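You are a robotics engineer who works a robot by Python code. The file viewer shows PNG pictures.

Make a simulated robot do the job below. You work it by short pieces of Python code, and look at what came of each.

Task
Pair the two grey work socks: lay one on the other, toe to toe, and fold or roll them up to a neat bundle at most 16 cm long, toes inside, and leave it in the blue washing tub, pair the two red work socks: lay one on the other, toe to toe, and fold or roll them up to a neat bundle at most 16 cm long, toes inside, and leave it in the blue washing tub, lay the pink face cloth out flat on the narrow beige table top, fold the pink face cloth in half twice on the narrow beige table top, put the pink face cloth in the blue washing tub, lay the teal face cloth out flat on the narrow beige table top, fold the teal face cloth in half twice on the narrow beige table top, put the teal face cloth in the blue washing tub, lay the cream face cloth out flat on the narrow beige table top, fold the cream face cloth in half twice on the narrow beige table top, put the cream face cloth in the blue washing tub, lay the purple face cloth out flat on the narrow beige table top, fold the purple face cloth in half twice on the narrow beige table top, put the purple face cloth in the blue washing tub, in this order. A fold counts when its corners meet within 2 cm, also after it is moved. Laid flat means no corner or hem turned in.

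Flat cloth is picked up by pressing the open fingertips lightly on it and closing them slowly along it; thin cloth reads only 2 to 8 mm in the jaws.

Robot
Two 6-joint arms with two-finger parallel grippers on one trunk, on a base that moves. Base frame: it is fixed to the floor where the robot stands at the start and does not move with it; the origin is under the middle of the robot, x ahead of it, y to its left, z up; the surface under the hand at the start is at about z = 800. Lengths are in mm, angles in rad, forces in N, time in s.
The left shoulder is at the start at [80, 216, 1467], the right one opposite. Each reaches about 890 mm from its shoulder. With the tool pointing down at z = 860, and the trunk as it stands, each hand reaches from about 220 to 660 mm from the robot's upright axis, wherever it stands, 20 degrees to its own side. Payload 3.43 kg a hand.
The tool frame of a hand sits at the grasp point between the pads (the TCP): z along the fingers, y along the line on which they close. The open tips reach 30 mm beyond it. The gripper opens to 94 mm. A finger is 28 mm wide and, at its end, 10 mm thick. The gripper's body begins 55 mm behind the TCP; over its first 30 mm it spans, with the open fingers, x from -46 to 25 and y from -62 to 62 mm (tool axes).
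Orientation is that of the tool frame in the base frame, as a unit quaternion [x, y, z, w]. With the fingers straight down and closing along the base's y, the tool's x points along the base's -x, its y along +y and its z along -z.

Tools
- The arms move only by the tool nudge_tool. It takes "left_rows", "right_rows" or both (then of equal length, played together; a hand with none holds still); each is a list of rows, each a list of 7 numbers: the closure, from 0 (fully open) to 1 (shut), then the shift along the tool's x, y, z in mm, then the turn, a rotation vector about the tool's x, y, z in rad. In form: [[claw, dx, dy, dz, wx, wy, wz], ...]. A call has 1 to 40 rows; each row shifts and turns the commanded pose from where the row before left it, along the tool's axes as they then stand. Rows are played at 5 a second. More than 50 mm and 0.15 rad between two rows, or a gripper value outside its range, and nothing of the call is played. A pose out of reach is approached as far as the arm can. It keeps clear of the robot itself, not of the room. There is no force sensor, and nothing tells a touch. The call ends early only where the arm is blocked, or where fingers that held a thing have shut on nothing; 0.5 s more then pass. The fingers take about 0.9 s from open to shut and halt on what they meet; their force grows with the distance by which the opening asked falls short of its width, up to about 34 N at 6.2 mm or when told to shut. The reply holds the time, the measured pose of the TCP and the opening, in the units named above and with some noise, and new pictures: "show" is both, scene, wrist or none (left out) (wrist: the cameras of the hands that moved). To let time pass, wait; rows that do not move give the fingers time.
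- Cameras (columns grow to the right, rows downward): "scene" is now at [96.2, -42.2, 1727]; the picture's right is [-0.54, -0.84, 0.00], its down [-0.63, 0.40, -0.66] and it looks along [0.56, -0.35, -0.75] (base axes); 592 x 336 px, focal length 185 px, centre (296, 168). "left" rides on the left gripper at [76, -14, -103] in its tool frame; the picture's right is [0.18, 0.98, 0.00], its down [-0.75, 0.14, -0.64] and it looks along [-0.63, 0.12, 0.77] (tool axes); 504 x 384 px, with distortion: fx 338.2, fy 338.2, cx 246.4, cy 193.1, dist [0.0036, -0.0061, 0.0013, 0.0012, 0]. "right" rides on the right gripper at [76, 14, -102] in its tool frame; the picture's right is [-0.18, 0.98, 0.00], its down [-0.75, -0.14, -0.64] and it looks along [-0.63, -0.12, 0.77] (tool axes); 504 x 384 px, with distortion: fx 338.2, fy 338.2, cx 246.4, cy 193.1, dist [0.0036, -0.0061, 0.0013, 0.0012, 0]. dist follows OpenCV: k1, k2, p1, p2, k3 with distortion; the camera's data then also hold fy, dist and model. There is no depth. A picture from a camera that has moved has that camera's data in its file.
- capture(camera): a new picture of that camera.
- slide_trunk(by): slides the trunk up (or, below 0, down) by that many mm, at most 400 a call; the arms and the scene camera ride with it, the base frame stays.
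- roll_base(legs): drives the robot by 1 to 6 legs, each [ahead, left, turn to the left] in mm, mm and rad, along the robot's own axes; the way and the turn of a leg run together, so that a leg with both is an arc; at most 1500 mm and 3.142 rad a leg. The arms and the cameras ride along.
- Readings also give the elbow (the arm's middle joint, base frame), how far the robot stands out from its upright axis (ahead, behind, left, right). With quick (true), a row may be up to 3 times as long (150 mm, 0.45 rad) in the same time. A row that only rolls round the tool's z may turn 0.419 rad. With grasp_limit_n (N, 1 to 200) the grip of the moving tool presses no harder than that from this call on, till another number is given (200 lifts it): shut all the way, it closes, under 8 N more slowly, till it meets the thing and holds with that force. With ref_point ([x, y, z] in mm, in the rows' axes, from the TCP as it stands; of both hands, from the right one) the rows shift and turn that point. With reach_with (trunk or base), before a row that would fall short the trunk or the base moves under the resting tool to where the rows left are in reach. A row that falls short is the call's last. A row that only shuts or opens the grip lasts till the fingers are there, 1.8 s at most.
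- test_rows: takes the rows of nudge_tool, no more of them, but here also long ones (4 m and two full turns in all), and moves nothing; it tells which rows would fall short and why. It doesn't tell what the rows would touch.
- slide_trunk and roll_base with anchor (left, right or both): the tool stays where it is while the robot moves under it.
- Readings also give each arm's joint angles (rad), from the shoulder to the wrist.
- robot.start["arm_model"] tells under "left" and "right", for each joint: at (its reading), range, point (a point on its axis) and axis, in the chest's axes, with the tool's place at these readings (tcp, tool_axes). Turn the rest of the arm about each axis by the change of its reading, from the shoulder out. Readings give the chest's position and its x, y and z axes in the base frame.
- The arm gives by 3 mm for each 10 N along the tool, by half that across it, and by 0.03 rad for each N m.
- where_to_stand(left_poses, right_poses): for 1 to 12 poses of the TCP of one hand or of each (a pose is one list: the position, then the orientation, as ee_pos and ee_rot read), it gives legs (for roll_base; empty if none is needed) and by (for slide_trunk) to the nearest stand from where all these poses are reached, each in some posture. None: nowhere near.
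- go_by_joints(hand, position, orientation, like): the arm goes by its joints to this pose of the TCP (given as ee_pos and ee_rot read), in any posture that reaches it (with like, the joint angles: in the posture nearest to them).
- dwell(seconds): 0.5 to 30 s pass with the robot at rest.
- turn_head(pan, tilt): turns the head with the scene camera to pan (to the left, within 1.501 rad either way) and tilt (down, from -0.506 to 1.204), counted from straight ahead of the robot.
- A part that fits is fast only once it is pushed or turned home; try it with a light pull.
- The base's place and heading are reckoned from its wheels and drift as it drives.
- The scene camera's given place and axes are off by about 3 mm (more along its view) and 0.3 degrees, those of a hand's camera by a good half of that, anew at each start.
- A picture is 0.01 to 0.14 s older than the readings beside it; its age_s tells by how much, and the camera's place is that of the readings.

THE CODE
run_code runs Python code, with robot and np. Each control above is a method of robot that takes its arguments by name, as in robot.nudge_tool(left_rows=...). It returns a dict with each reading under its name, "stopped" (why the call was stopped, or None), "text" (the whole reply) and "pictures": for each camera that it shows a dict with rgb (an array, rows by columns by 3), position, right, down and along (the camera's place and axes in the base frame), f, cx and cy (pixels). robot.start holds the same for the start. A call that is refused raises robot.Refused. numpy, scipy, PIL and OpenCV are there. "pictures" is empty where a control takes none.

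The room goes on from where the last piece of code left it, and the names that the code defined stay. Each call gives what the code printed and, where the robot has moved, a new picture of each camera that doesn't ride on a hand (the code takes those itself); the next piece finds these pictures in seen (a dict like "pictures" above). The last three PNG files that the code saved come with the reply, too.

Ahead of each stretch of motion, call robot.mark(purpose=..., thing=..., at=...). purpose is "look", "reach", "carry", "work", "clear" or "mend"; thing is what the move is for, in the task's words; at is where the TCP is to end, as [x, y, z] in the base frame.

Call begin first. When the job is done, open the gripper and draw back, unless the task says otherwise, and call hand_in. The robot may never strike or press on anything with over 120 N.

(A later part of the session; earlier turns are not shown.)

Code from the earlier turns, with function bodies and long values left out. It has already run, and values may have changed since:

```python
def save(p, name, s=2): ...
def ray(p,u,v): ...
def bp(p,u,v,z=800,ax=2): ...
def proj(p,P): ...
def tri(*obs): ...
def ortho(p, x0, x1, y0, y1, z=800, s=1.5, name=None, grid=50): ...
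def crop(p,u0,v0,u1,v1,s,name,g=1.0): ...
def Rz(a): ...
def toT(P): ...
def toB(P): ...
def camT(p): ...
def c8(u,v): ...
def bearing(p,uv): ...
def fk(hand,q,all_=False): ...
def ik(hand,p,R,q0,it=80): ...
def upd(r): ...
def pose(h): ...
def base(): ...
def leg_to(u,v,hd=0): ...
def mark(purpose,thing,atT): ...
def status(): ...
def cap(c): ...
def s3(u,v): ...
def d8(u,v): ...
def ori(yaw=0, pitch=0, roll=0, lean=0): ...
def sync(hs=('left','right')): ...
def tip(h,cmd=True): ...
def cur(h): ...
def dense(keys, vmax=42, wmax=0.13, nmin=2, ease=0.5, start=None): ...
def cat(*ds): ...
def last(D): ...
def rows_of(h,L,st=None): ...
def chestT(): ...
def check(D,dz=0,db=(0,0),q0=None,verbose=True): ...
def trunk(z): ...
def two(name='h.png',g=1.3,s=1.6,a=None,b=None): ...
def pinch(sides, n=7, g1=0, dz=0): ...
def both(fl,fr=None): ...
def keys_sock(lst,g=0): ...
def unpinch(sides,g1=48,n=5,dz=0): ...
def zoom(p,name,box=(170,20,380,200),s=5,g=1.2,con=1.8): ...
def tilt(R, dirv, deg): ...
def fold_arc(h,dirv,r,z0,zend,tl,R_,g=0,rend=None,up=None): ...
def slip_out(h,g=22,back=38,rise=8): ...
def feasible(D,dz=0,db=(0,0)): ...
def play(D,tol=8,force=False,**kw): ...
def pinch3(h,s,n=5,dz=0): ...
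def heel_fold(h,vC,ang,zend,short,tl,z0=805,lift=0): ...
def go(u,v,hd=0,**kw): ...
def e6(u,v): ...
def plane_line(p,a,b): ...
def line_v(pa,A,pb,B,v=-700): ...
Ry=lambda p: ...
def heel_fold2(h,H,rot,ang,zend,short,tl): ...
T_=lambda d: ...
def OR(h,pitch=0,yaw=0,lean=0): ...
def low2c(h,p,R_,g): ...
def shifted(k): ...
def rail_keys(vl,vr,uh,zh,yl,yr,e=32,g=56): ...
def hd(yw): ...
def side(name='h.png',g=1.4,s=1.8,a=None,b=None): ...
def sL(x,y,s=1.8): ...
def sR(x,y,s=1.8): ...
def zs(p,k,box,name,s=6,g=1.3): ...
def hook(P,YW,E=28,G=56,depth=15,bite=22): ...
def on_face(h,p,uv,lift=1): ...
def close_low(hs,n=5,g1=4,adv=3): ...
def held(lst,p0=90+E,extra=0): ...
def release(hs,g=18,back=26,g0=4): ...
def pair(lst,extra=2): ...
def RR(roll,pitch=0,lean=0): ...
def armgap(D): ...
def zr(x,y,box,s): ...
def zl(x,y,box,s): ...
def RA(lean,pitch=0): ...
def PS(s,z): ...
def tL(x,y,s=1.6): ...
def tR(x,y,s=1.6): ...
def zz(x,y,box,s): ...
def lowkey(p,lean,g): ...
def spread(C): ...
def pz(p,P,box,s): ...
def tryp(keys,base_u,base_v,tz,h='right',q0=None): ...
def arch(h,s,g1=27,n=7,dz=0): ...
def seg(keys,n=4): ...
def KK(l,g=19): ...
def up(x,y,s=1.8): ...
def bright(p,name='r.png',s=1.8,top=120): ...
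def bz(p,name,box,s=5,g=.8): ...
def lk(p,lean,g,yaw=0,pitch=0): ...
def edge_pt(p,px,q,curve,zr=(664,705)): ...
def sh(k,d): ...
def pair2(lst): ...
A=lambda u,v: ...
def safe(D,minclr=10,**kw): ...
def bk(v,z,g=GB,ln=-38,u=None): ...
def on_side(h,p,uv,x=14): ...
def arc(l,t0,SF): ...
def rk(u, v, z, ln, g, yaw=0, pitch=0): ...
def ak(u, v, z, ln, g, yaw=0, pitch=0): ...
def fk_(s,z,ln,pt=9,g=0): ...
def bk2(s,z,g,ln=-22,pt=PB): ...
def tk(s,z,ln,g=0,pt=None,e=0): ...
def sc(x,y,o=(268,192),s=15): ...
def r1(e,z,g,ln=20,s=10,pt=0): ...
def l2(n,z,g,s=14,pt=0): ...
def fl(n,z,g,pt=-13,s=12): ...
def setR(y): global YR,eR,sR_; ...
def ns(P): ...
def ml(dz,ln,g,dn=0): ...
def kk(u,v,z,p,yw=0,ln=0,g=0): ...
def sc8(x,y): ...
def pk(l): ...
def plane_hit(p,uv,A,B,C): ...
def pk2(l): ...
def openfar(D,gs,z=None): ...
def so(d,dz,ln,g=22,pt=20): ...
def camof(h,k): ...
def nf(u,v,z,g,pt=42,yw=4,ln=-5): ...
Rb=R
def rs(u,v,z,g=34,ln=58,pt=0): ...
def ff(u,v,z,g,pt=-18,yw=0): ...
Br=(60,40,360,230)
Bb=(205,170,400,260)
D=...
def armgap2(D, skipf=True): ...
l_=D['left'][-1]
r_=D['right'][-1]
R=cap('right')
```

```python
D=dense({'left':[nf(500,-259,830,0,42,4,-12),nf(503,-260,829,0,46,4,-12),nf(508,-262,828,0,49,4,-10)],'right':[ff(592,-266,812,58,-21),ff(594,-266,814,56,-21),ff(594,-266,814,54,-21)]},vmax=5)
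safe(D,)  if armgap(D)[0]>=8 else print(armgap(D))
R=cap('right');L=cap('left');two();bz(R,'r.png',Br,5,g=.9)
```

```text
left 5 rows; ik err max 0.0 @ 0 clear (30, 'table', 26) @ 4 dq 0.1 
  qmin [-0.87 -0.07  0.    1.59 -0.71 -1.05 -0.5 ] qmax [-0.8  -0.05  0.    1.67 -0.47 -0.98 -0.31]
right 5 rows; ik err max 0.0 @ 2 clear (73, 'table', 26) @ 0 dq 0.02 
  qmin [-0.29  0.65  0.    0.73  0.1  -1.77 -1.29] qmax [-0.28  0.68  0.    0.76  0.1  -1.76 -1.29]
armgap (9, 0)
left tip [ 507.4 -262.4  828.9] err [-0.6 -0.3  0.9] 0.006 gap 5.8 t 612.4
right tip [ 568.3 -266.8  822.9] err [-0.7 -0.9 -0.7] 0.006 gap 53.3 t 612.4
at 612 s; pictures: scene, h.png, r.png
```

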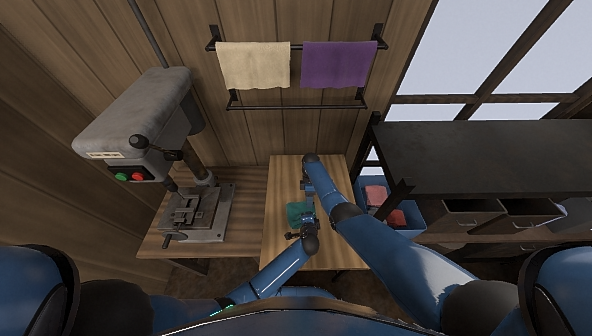

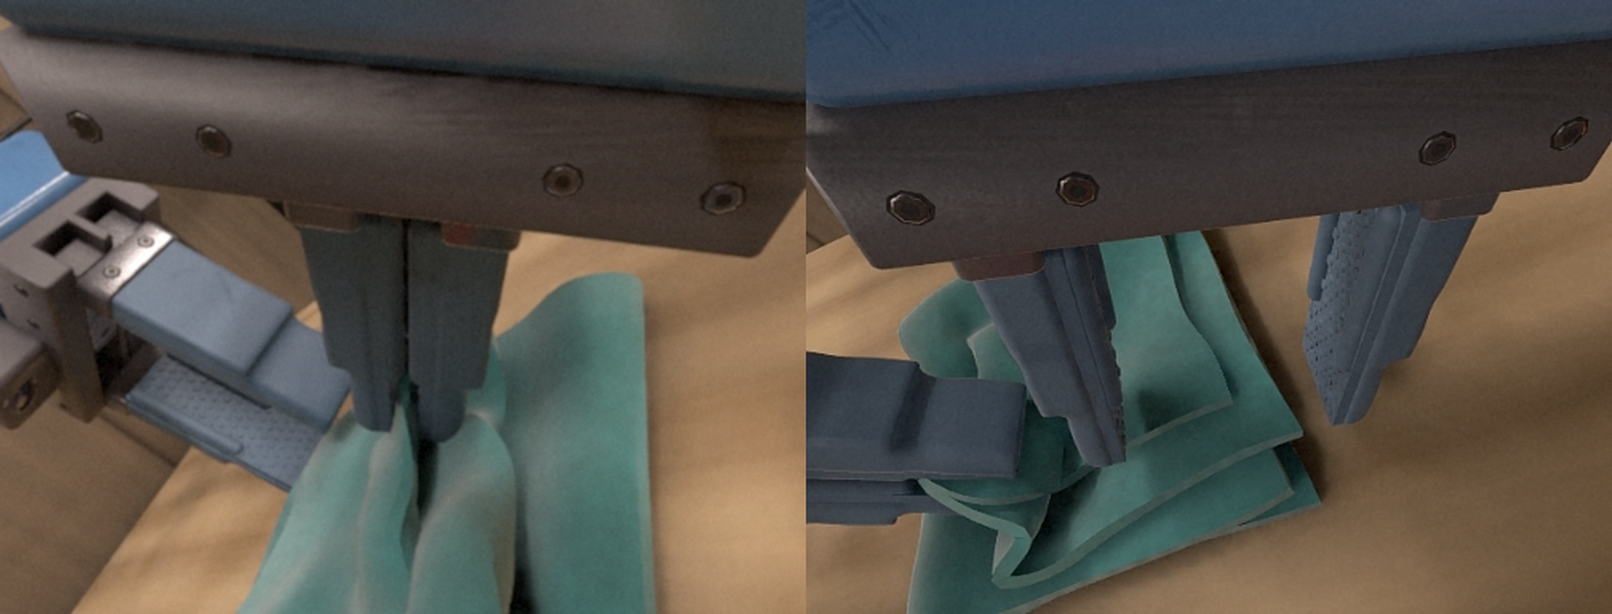

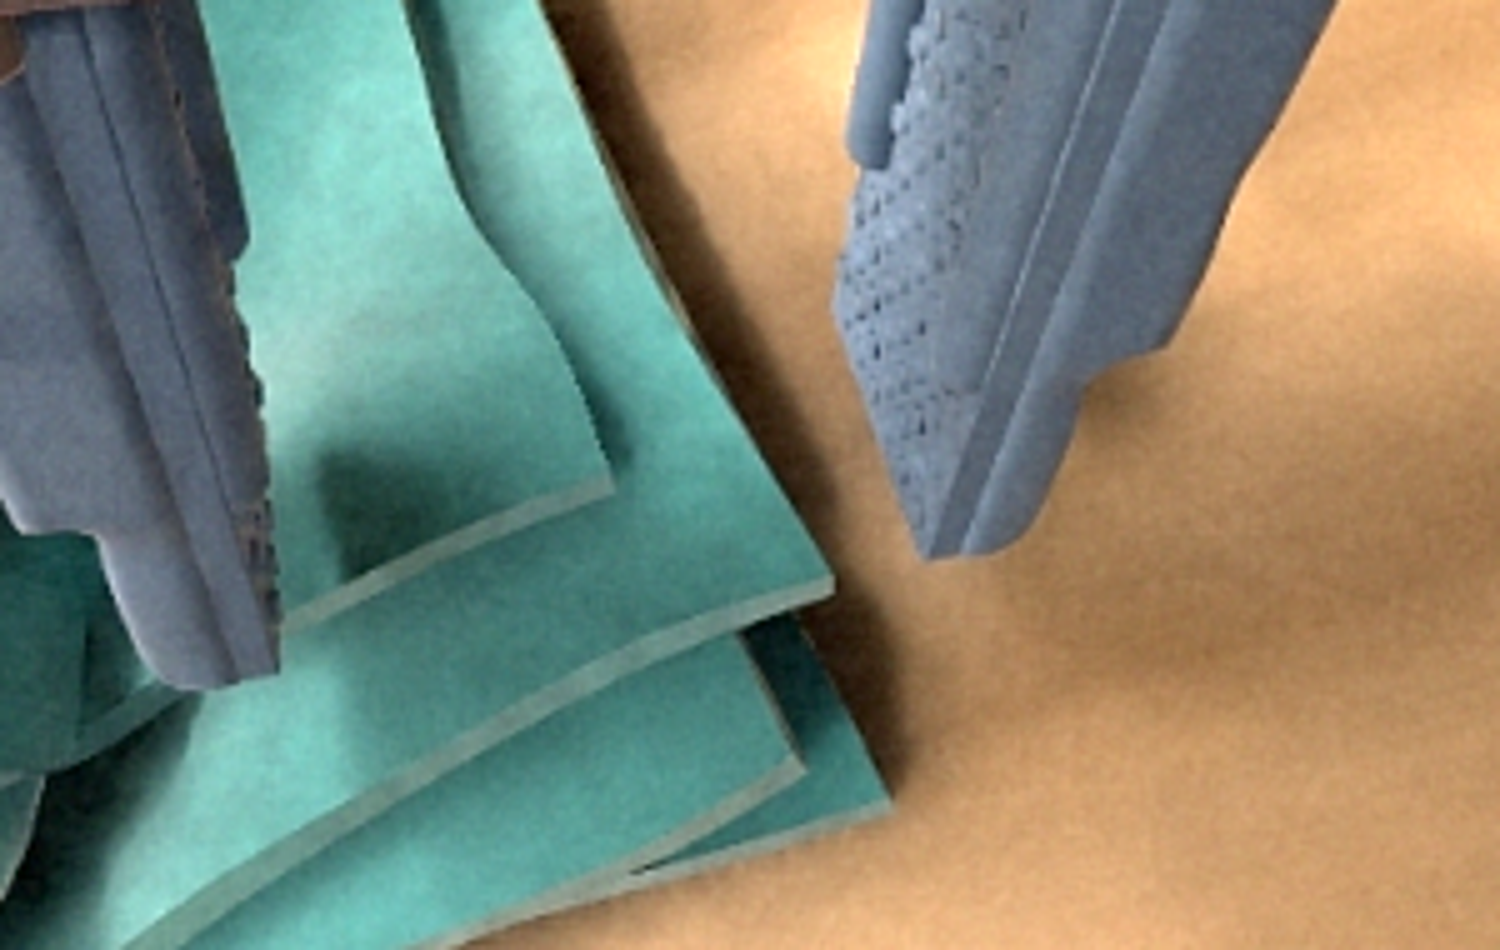

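```python
print('3 far edge',[bp(R,*zz(*q,Br,5),815.5).round(1) for q in((832,578),(745,420),(640,240))],'4',[bp(R,*zz(*q,Br,5),821.5).round(1) for q in((612,478),(555,330))],'1',bp(R,*zz(890,798,Br,5),804).round(1),'2',bp(R,*zz(800,760,Br,5),810.5).round(1))
Ls=[ff(590,-265,807,54,-21),ff(584,-265,804.7,52,-21),ff(579,-265,804.7,48,-21),ff(577,-265,812,46,-21),ff(572,-265,821,42,-21),ff(565,-265,827,35,-21),ff(558,-265,828,28,-21),ff(555,-265,822,25,-21)]
D={'right':Ls};print(armgap({'left':[cur('left')]*len(Ls),'right':Ls}))
```

```text
3 far edge [array([ 587.8, -281.9,  815.5]), array([ 584.5, -264.4,  815.5]), array([ 579.5, -240.6,  815.5])] 4 [array([ 572.4, -268.9,  821.5]), array([ 570.2, -251.6,  821.5])] 1 [ 585.7 -297.2  804. ] 2 [ 580.1 -294.   810.5]
(0, 7)
at 612 s; pictures: none, as the robot has not moved
```

```python
Ls=[ff(592,-263,807,53,-21),ff(588,-262,804.7,51,-21),ff(583,-262,804.7,48,-21),ff(581,-262,812,46,-21),ff(576,-262,821,42,-21),ff(569,-262,827,35,-21),ff(562,-262,828,28,-21),ff(559,-262,822,25,-21)]
D={'right':Ls};check(D);print(armgap({'left':[cur('left')]*len(Ls),'right':Ls}))
mark('mend','teal face cloth',Ls[-1][0])
play(D);R=cap('right');L=cap('left');two();bz(R,'r.png',Br,5,g=.9)
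```

```text
right 8 rows; ik err max 0.0 @ 6 clear (68, 'table', 20) @ 2 dq 0.07 
  qmin [-0.3   0.58  0.    0.68  0.1  -1.86 -1.29] qmax [-0.29  0.69  0.    0.92  0.11 -1.73 -1.26]
(3, 7)
right tip [ 547.3 -262.4  825.7] err [-0.1 -0.5 -0.8] 0.003 gap 25.6 t 614.5
at 614 s; pictures: scene, h.png, r.png
```

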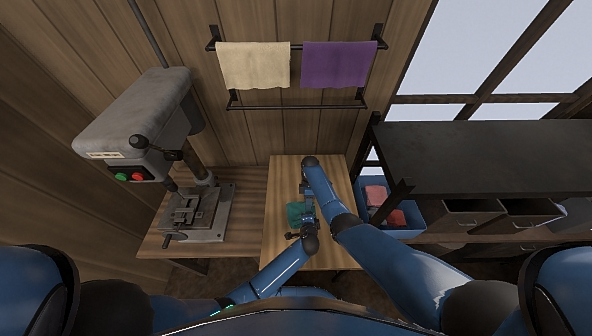

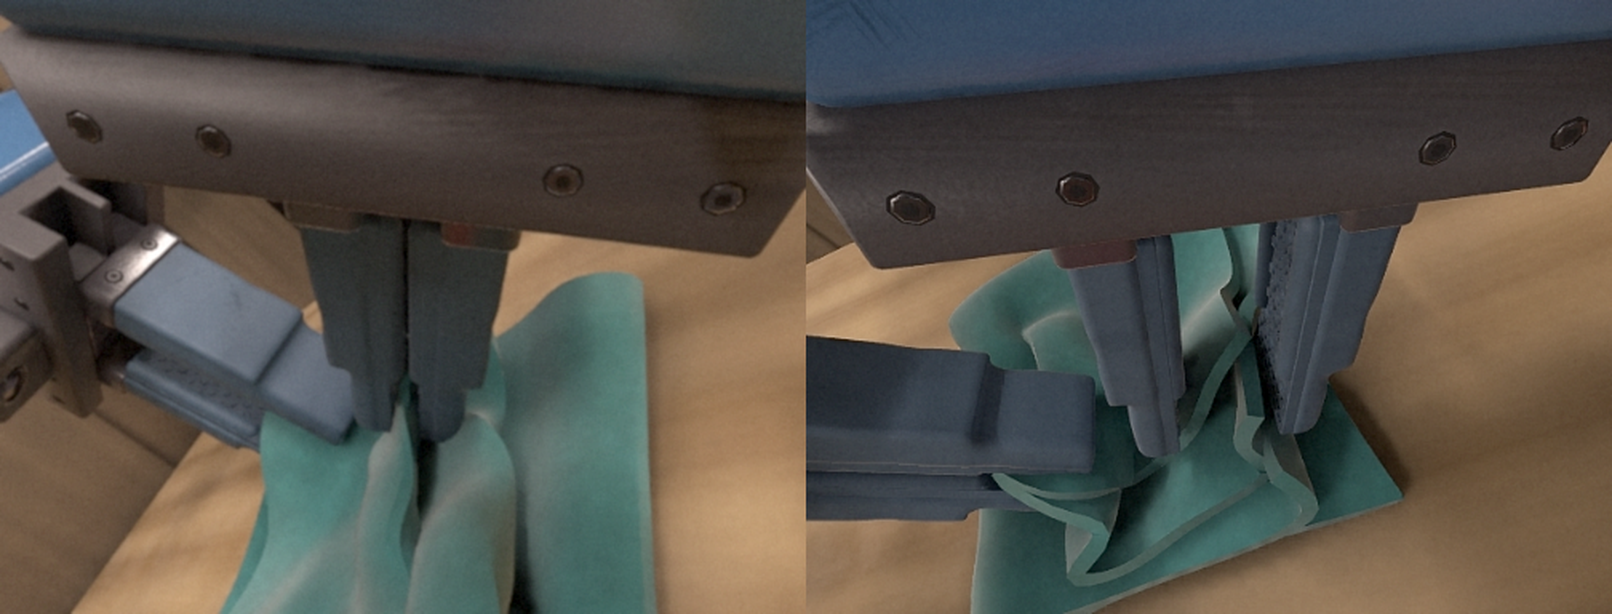

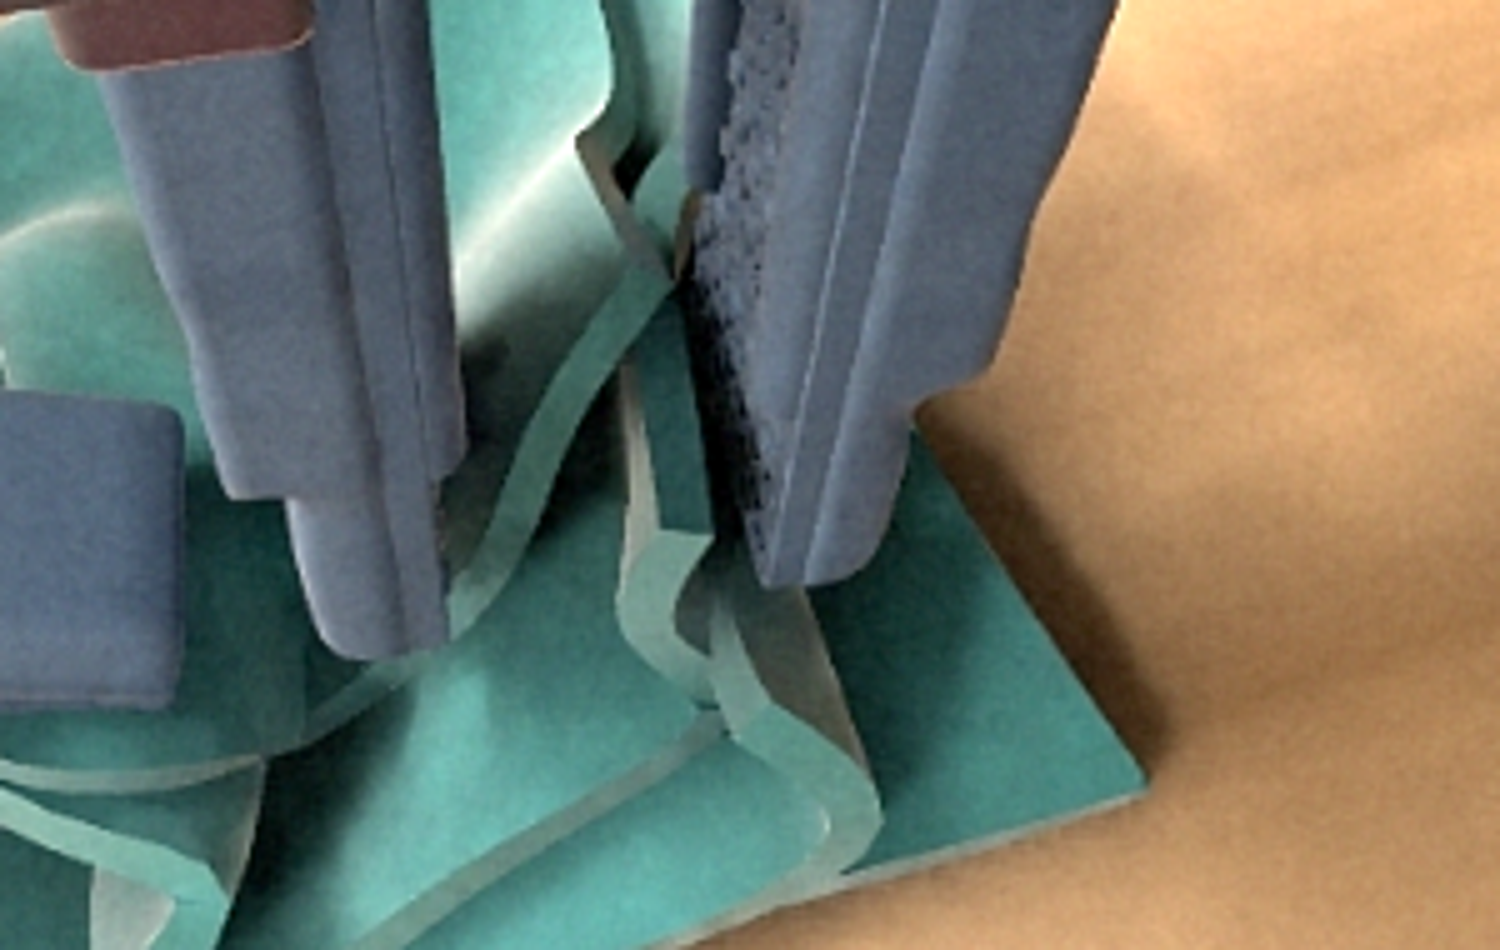

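```python
Ls=[ff(559.5,-261,825,25,-21),ff(560,-260,828,25,-21),ff(560,-260,828,25,-21)]
play({'right':Ls});R=cap('right');bz(R,'r.png',Br,5,g=.9)
```

```text
right tip [ 547.4 -260.8  832.1] err [-0.9 -0.9 -0.4] 0.003 gap 25.6 t 615.1
at 615 s; pictures: scene, r.png
```

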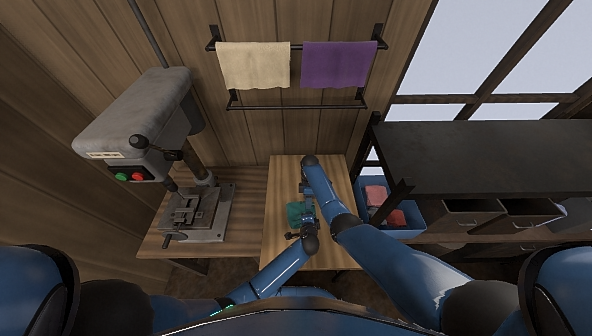

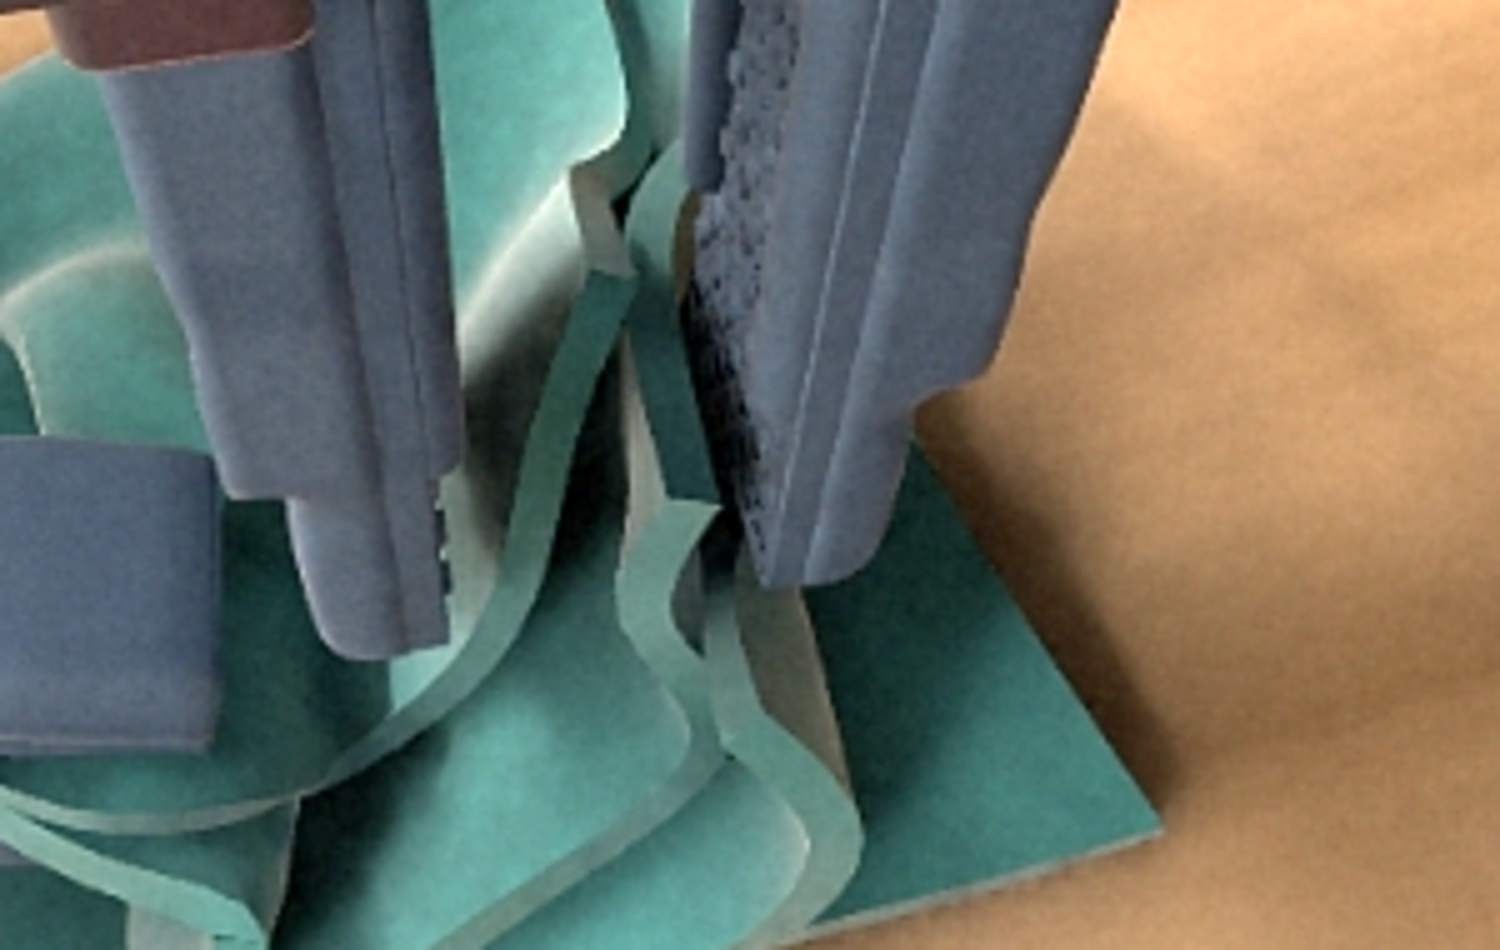

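```python
Ls=[ff(565,-260,829,30,-21),ff(571,-260,830,36,-21),ff(571,-260,830,36,-21)]
play({'right':Ls});R=cap('right');bz(R,'r.png',Br,5,g=.9)
```

```text
right tip [ 554.2 -260.5  835.6] err [ 0.  -0.6 -0.9] 0.003 gap 36.4 t 615.9
at 616 s; pictures: scene, r.png
```

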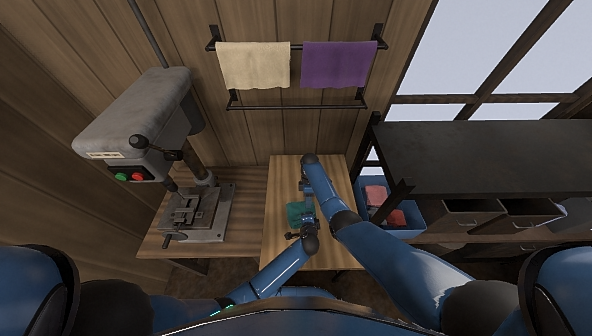

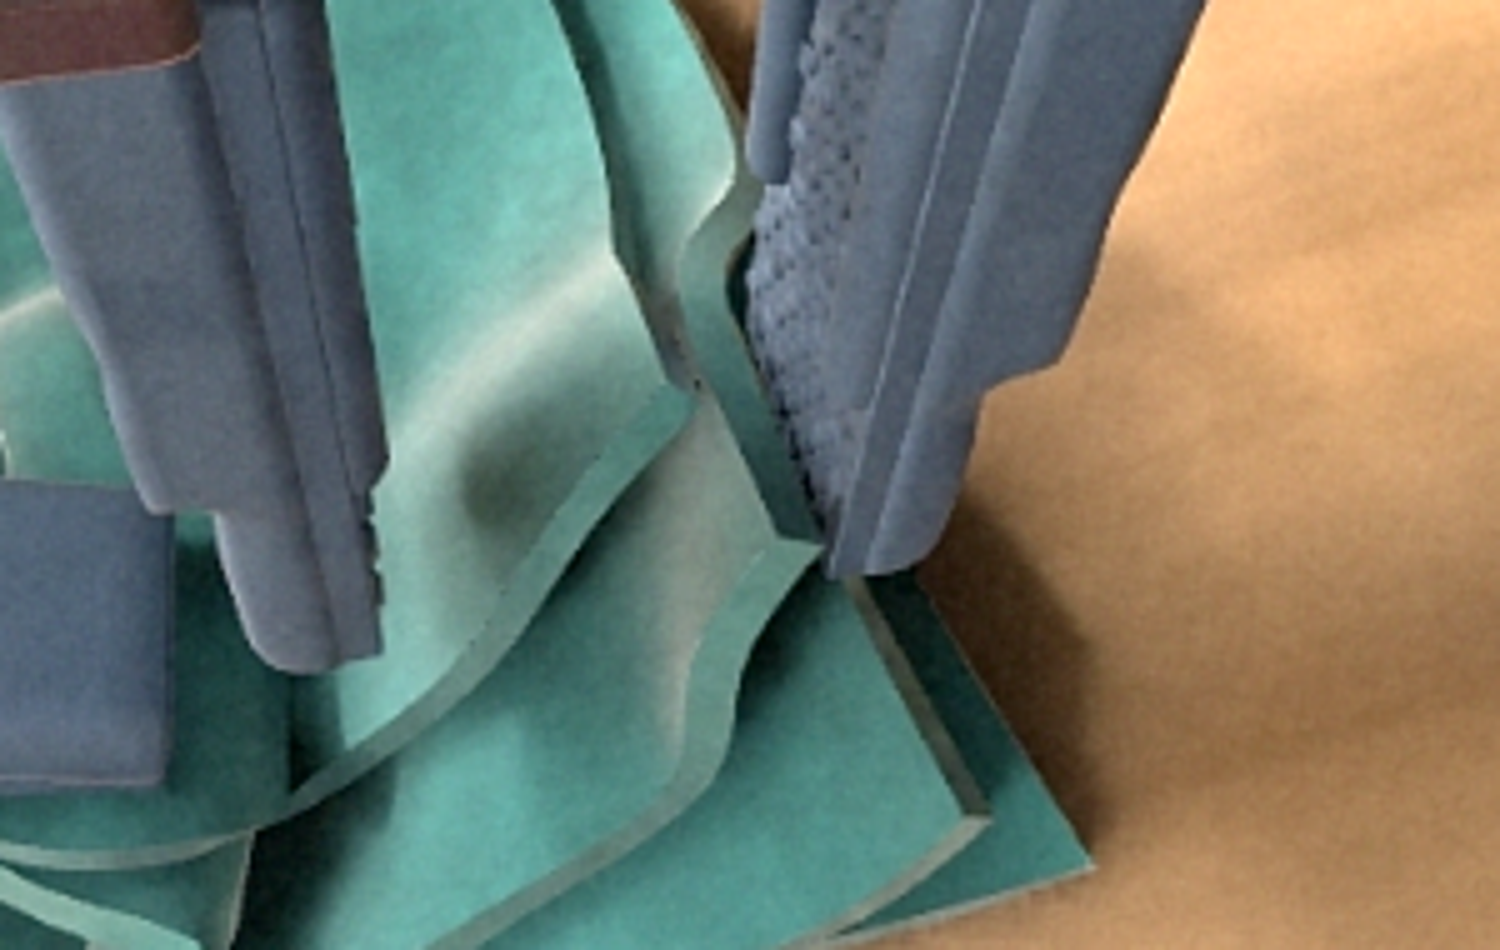

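```python
Ls=[ff(566,-260,829,32,-21),ff(561,-259,827.5,25,-21),ff(558,-259,825,17,-21),ff(556.5,-259,823.5,11,-21),ff(556.5,-259,823.5,7,-21)]
Ls+=[(Ls[-1][0],Ls[-1][1],0)]*2
play({'right':Ls});R=cap('right');bz(R,'r.png',Br,5,g=.9)
```

```text
right tip [ 552.4 -259.5  825.2] err [-0.8 -0.6  0.4] 0.003 gap 6.1 t 622.4
at 622 s; pictures: scene, r.png
```

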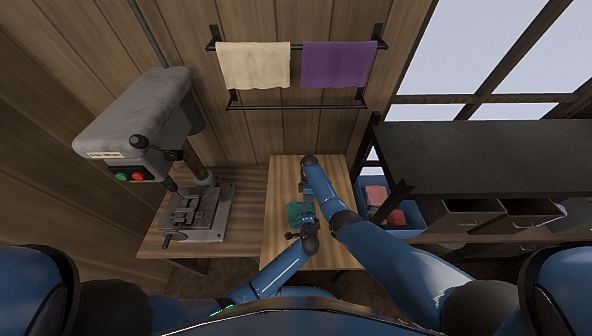

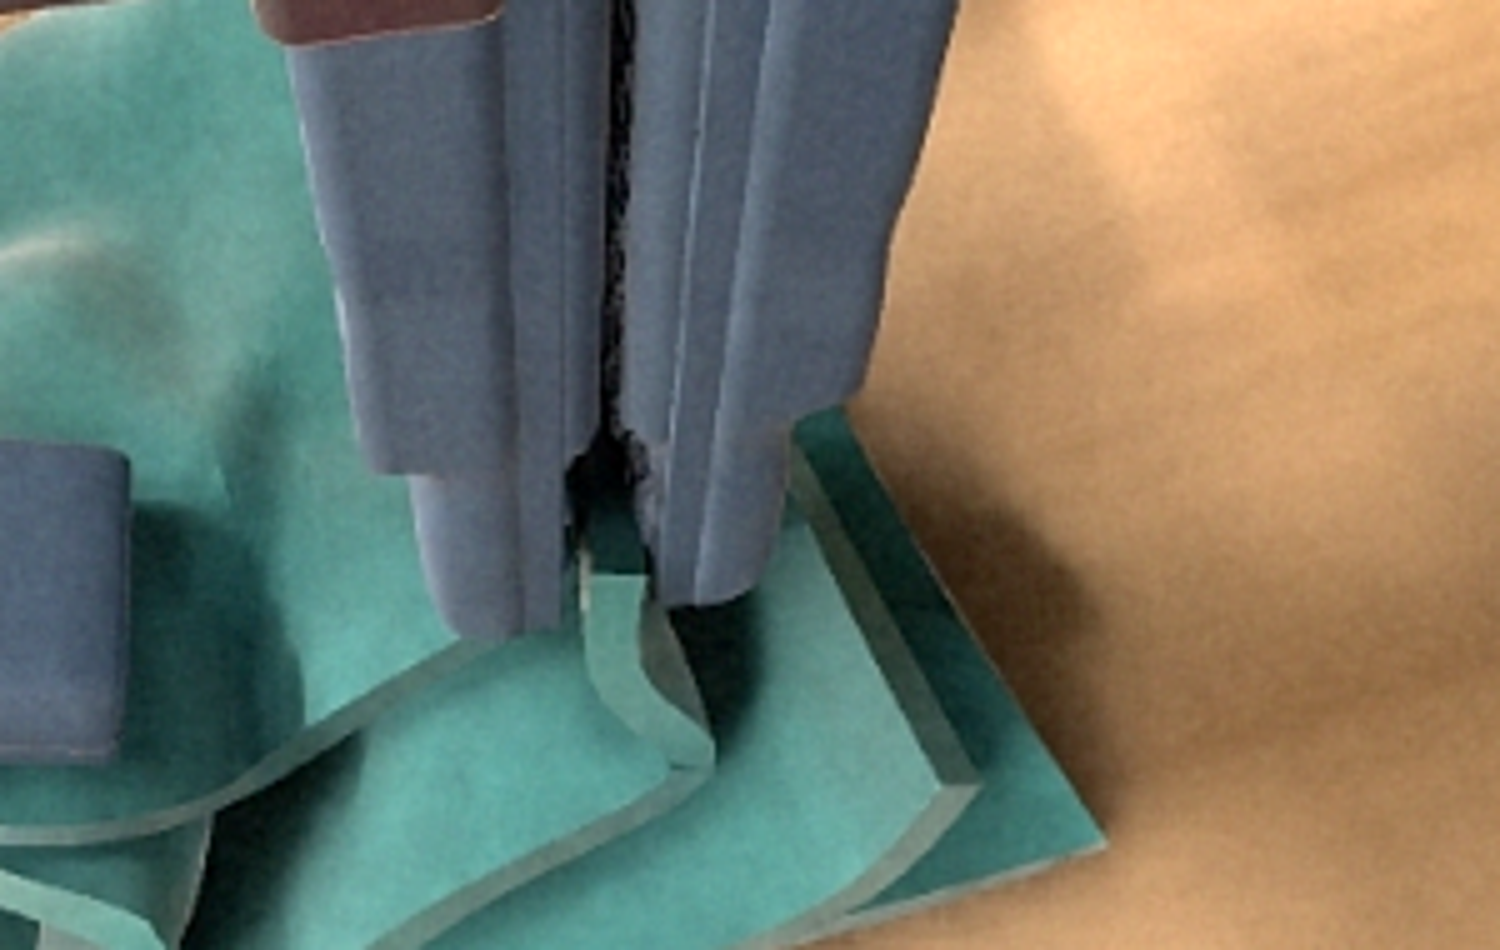

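```python
tl,Rl,_=cur('left');tr,Rr,_=cur('right')
K={'left':[],'right':[]}
for dul,dur,dv,dz,pl in[(-8,0,10,16,48),(-14,1,24,42,47),(-16,2,21,72,47),(-16,3,1,66,46),(-16,4,-17,42,45),(-16,4,-25,20,44)]:
    K['left'].append((tl+[dul,dv*.85,dz],OR('left',pl,4,-10),0));K['right'].append((tr+[dur,dv,dz],OR('right',-21+min(dz,45)*.05,0),0))
D=dense(K,vmax=16);mark('mend','teal face cloth',K['right'][-1][0])
safe(D);R=cap('right');L=cap('left');S=cap('scene');two();bz(R,'r.png',(60,10,360,200),5,g=.9);ortho(S,400,620,-340,20,z=812,s=3,name='o.png')
```

```text
left 11 rows; ik err max 0.0 @ 1 clear (37, 'table', 26) @ 0 dq 0.07 
  qmin [-0.91 -0.12  0.    1.62 -0.69 -1.2  -0.51] qmax [-0.85 -0.02  0.    1.89 -0.59 -1.   -0.34]
right 11 rows; ik err max 5.2 @ 5 clear (86, 'table', 20) @ 0 dq 0.07 
  qmin [-0.35  0.56  0.    0.88  0.09 -2.01 -1.3 ] qmax [-0.26  0.61  0.    1.14  0.12 -1.83 -1.19]
armgap (24, 0)
Traceback (most recent call last):
  File "code310", line 7, in <module>
    safe(D);R=cap('right');L=cap('left');S=cap('scene');two();bz(R,'r.png',(60,10,360,200),5,g=.9);ortho(S,400,620,-340,20,z=812,s=3,name='o.png')
    ~~~~^^^
  File "code207", line 11, in safe
    assert 'every row' in tr,tr
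           ^^^^^^^^^^^^^^^^^
AssertionError: right hand would fall short: row 6 (row 6: joint 5 at its end (1 is at the shoulder); short by 6.0 mm and 0.0 rad; another posture of the arm reaches the last pose; with reach_with the robot looks for a place from which the rows are in reach)
at 622 s; pictures: scene
```

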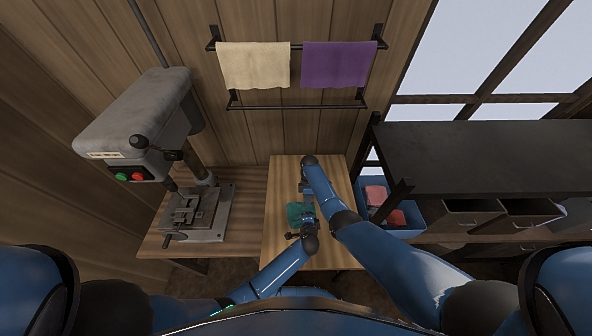

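```python
K={'left':[],'right':[]}
for dul,dur,dv,dz,pl,pr in[(-8,0,10,16,48,-20),(-14,1,24,42,48,-17),(-16,2,21,70,49,-13),(-16,3,1,64,48,-13),(-16,4,-17,42,46,-17),(-16,4,-25,20,44,-20)]:
    K['left'].append((tl+[dul,dv*.85,dz],OR('left',pl,4,-10),0));K['right'].append((tr+[dur,dv,dz],OR('right',pr,0),0))
D=dense(K,vmax=16)
safe(D);R=cap('right');L=cap('left');S=cap('scene');two();bz(R,'r.png',(60,10,360,200),5,g=.9);ortho(S,400,620,-340,20,z=812,s=3,name='o.png')
```

```text
left 11 rows; ik err max 0.0 @ 1 clear (37, 'table', 26) @ 0 dq 0.07 
  qmin [-0.91 -0.12  0.    1.62 -0.69 -1.17 -0.47] qmax [-0.85 -0.02  0.    1.87 -0.6  -1.   -0.34]
right 11 rows; ik err max 0.0 @ 4 clear (86, 'table', 20) @ 0 dq 0.12 
  qmin [-0.36  0.5   0.    0.88  0.08 -1.99 -1.3 ] qmax [-0.26  0.61  0.    1.28  0.11 -1.83 -1.19]
armgap (19, 6)
left tip [ 494.  -282.9  848.9] err [1.7 0.2 0.6] 0.013 gap 6.1 t 625.0
right tip [ 554.3 -284.7  844.2] err [-2.6 -0.7 -0.6] 0.009 gap 7.2 t 625.0
at 625 s; pictures: scene, h.png, r.png, o.png
```

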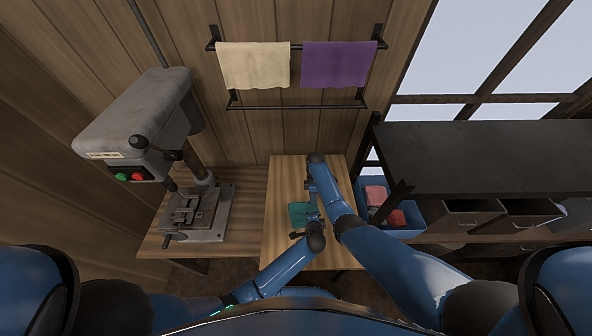

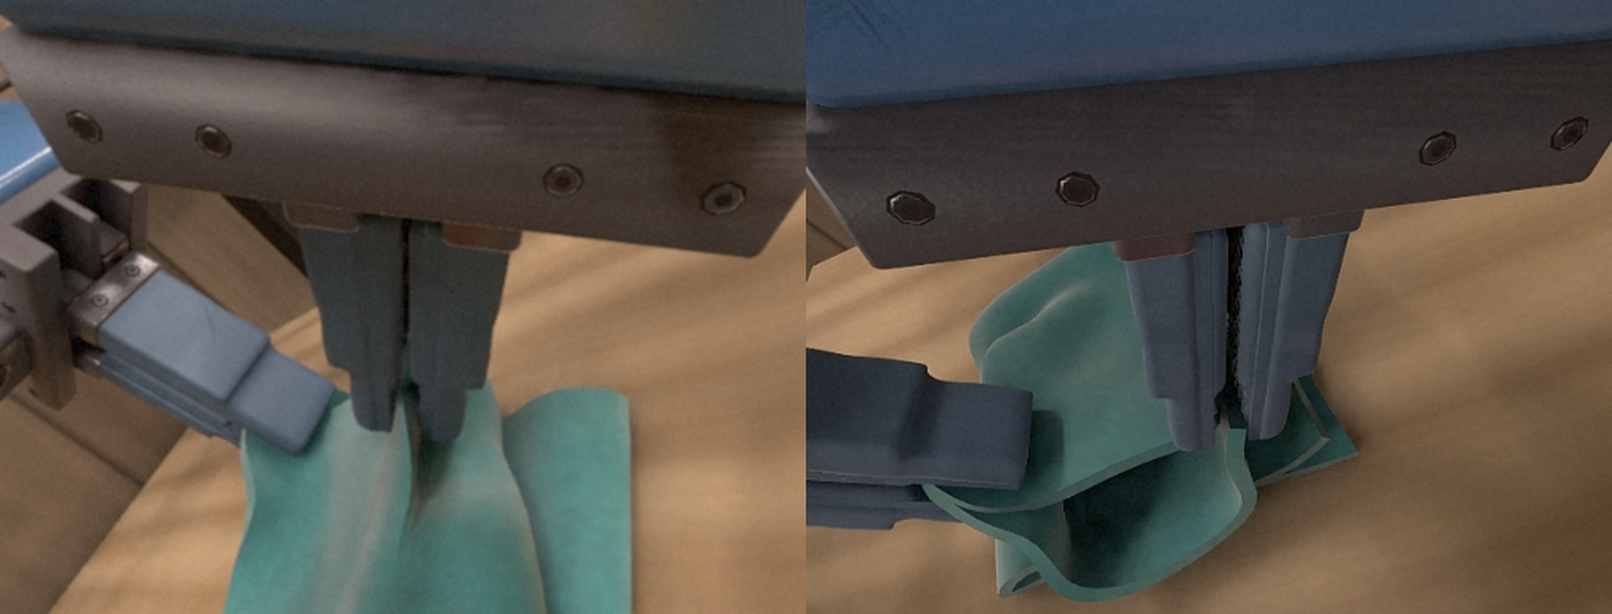

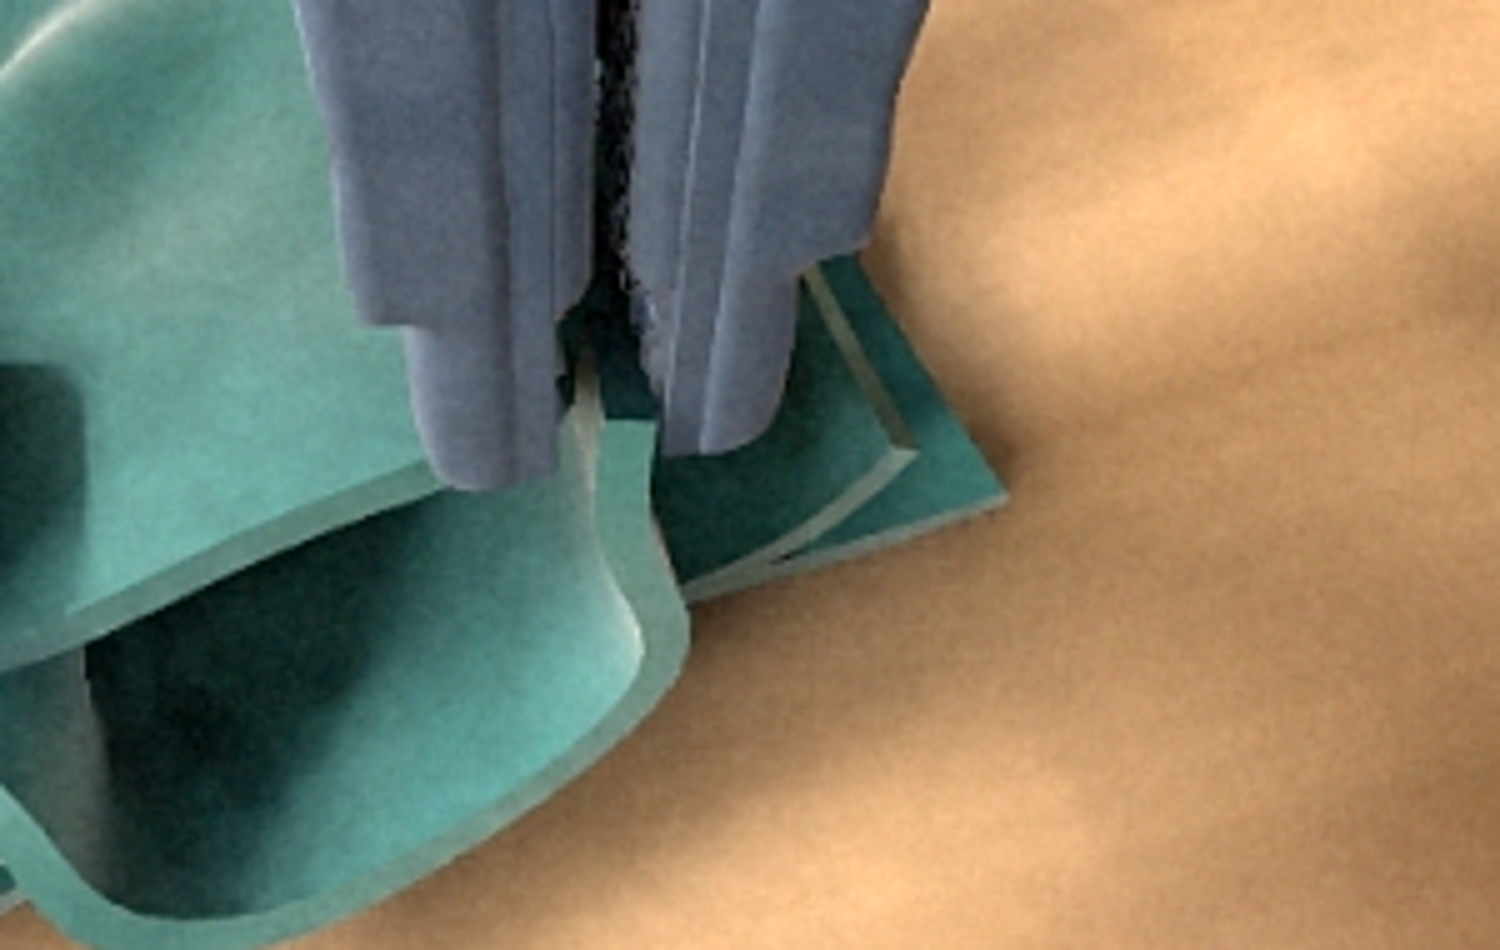

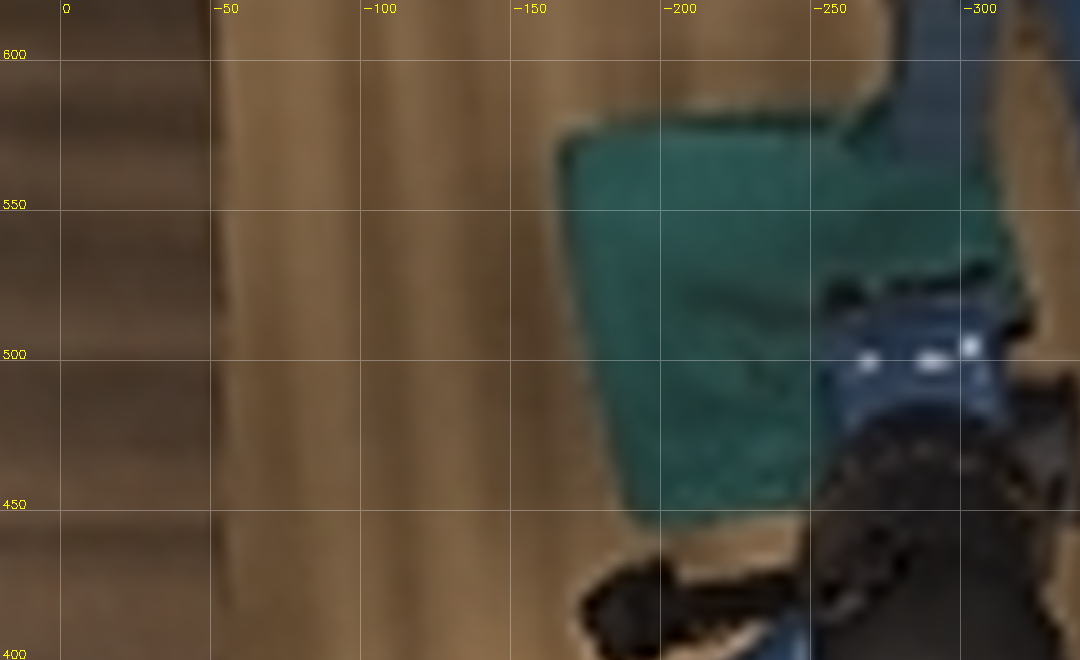

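```python
Br2=(60,10,360,200)
print('1',bp(R,*zz(1006,492,Br2,5),804).round(1),'2',[bp(R,*zz(905,450,Br2,5),z).round(1) for z in(812,815,818)])
print('1 hem',bp(R,*zz(700,595,Br2,5),803).round(1),'1 far edge',bp(R,*zz(862,260,Br2,5),804).round(1),'low tube end',bp(R,*tR(1000,592),805).round(1))
print('L cam low tube',bp(L,*tL(630,402),808).round(1),bp(L,*tL(630,610),808).round(1))
t,R_=pose('right');tp=t+30*R_[:,2]
for x in(14,18,22,26): print(x,on_side('right',R,zz(630,422,Br2,5),x))
print('3 belly',[bp(R,*tR(1100,592),z).round() for z in(815,822,830)])
```

```text
1 [ 585.5 -297.6  804. ] 2 [array([ 577.8, -293.4,  812. ]), array([ 578. , -294.7,  815. ]), array([ 578.2, -295.9,  818. ])]
1 hem [ 552.4 -297.5  803. ] 1 far edge [ 579.7 -267.5  804. ] low tube end [ 456.2 -305.7  805. ]
L cam low tube [ 453.6 -304.   808. ] [ 448.6 -247.6  808. ]
14 [14.  -3.4 -5.2]
18 [ 18.   -2.3 -13.4]
22 [ 22.   -1.2 -21.5]
26 [ 26.   -0.1 -29.7]
3 belly [array([ 499., -318.,  815.]), array([ 503., -320.,  822.]), array([ 508., -322.,  830.])]
at 625 s; pictures: none, as the robot has not moved
```

```python
tr,Rr,_=cur('right')
def lc(u,v,z,g,pt=44): return (np.array([u,v,z],float),OR('left',pt,4,-10),g)
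Kl=[lc(497,-280,840,0),lc(497,-278,835,0),lc(497,-278,836,16),lc(496,-278,838,26),lc(488,-276,842,26),lc(474,-274,848,26),lc(458,-270,858,28)]
Kr=[(np.array(p,float),Rr,0) for p in[(554,-285,842),(554,-286,840),(554,-286,840),(554,-286,840),(554,-286,840),(554,-286,840),(554,-286,840)]]
D={'left':Kl,'right':Kr}
D=cat(D,dense({'left':[(np.array([440,-215,885.]),ori(pitch=40,roll=-70,lean=-8),45),(np.array([430,-110,890.]),ori(pitch=36,yaw=-45),70)],'right':[Kr[-1],Kr[-1]]},start=last(D),vmax=36))
mark('clear','teal face cloth',(430,-110,890))
safe(D);R=cap('right');L=cap('left');S=cap('scene');two();ortho(S,400,620,-340,20,z=812,s=3,name='o.png')
```

```text
left 16 rows; ik err max 0.0 @ 1 clear (46, 'table', 26) @ 1 dq 0.18 
  qmin [-0.96 -0.38  0.    1.63 -0.62 -1.32 -0.69] qmax [-0.1  -0.02  0.    2.2   0.39 -1.07 -0.3 ]
right 16 rows; ik err max 0.0 @ 0 clear (97, 'table', 26) @ 1 dq 0.01 
  qmin [-0.26  0.56  0.    1.    0.09 -1.9  -1.3 ] qmax [-0.26  0.56  0.    1.    0.09 -1.89 -1.3 ]
armgap (25, 3)
left tip [ 430.2 -110.1  890.3] err [0.2 0.  0.2] 0.007 gap 71.3 t 628.9
right tip [ 553.8 -286.5  839.6] err [-0.2 -0.5 -0.4] 0.003 gap 6.1 t 628.9
at 629 s; pictures: scene, h.png, o.png
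```

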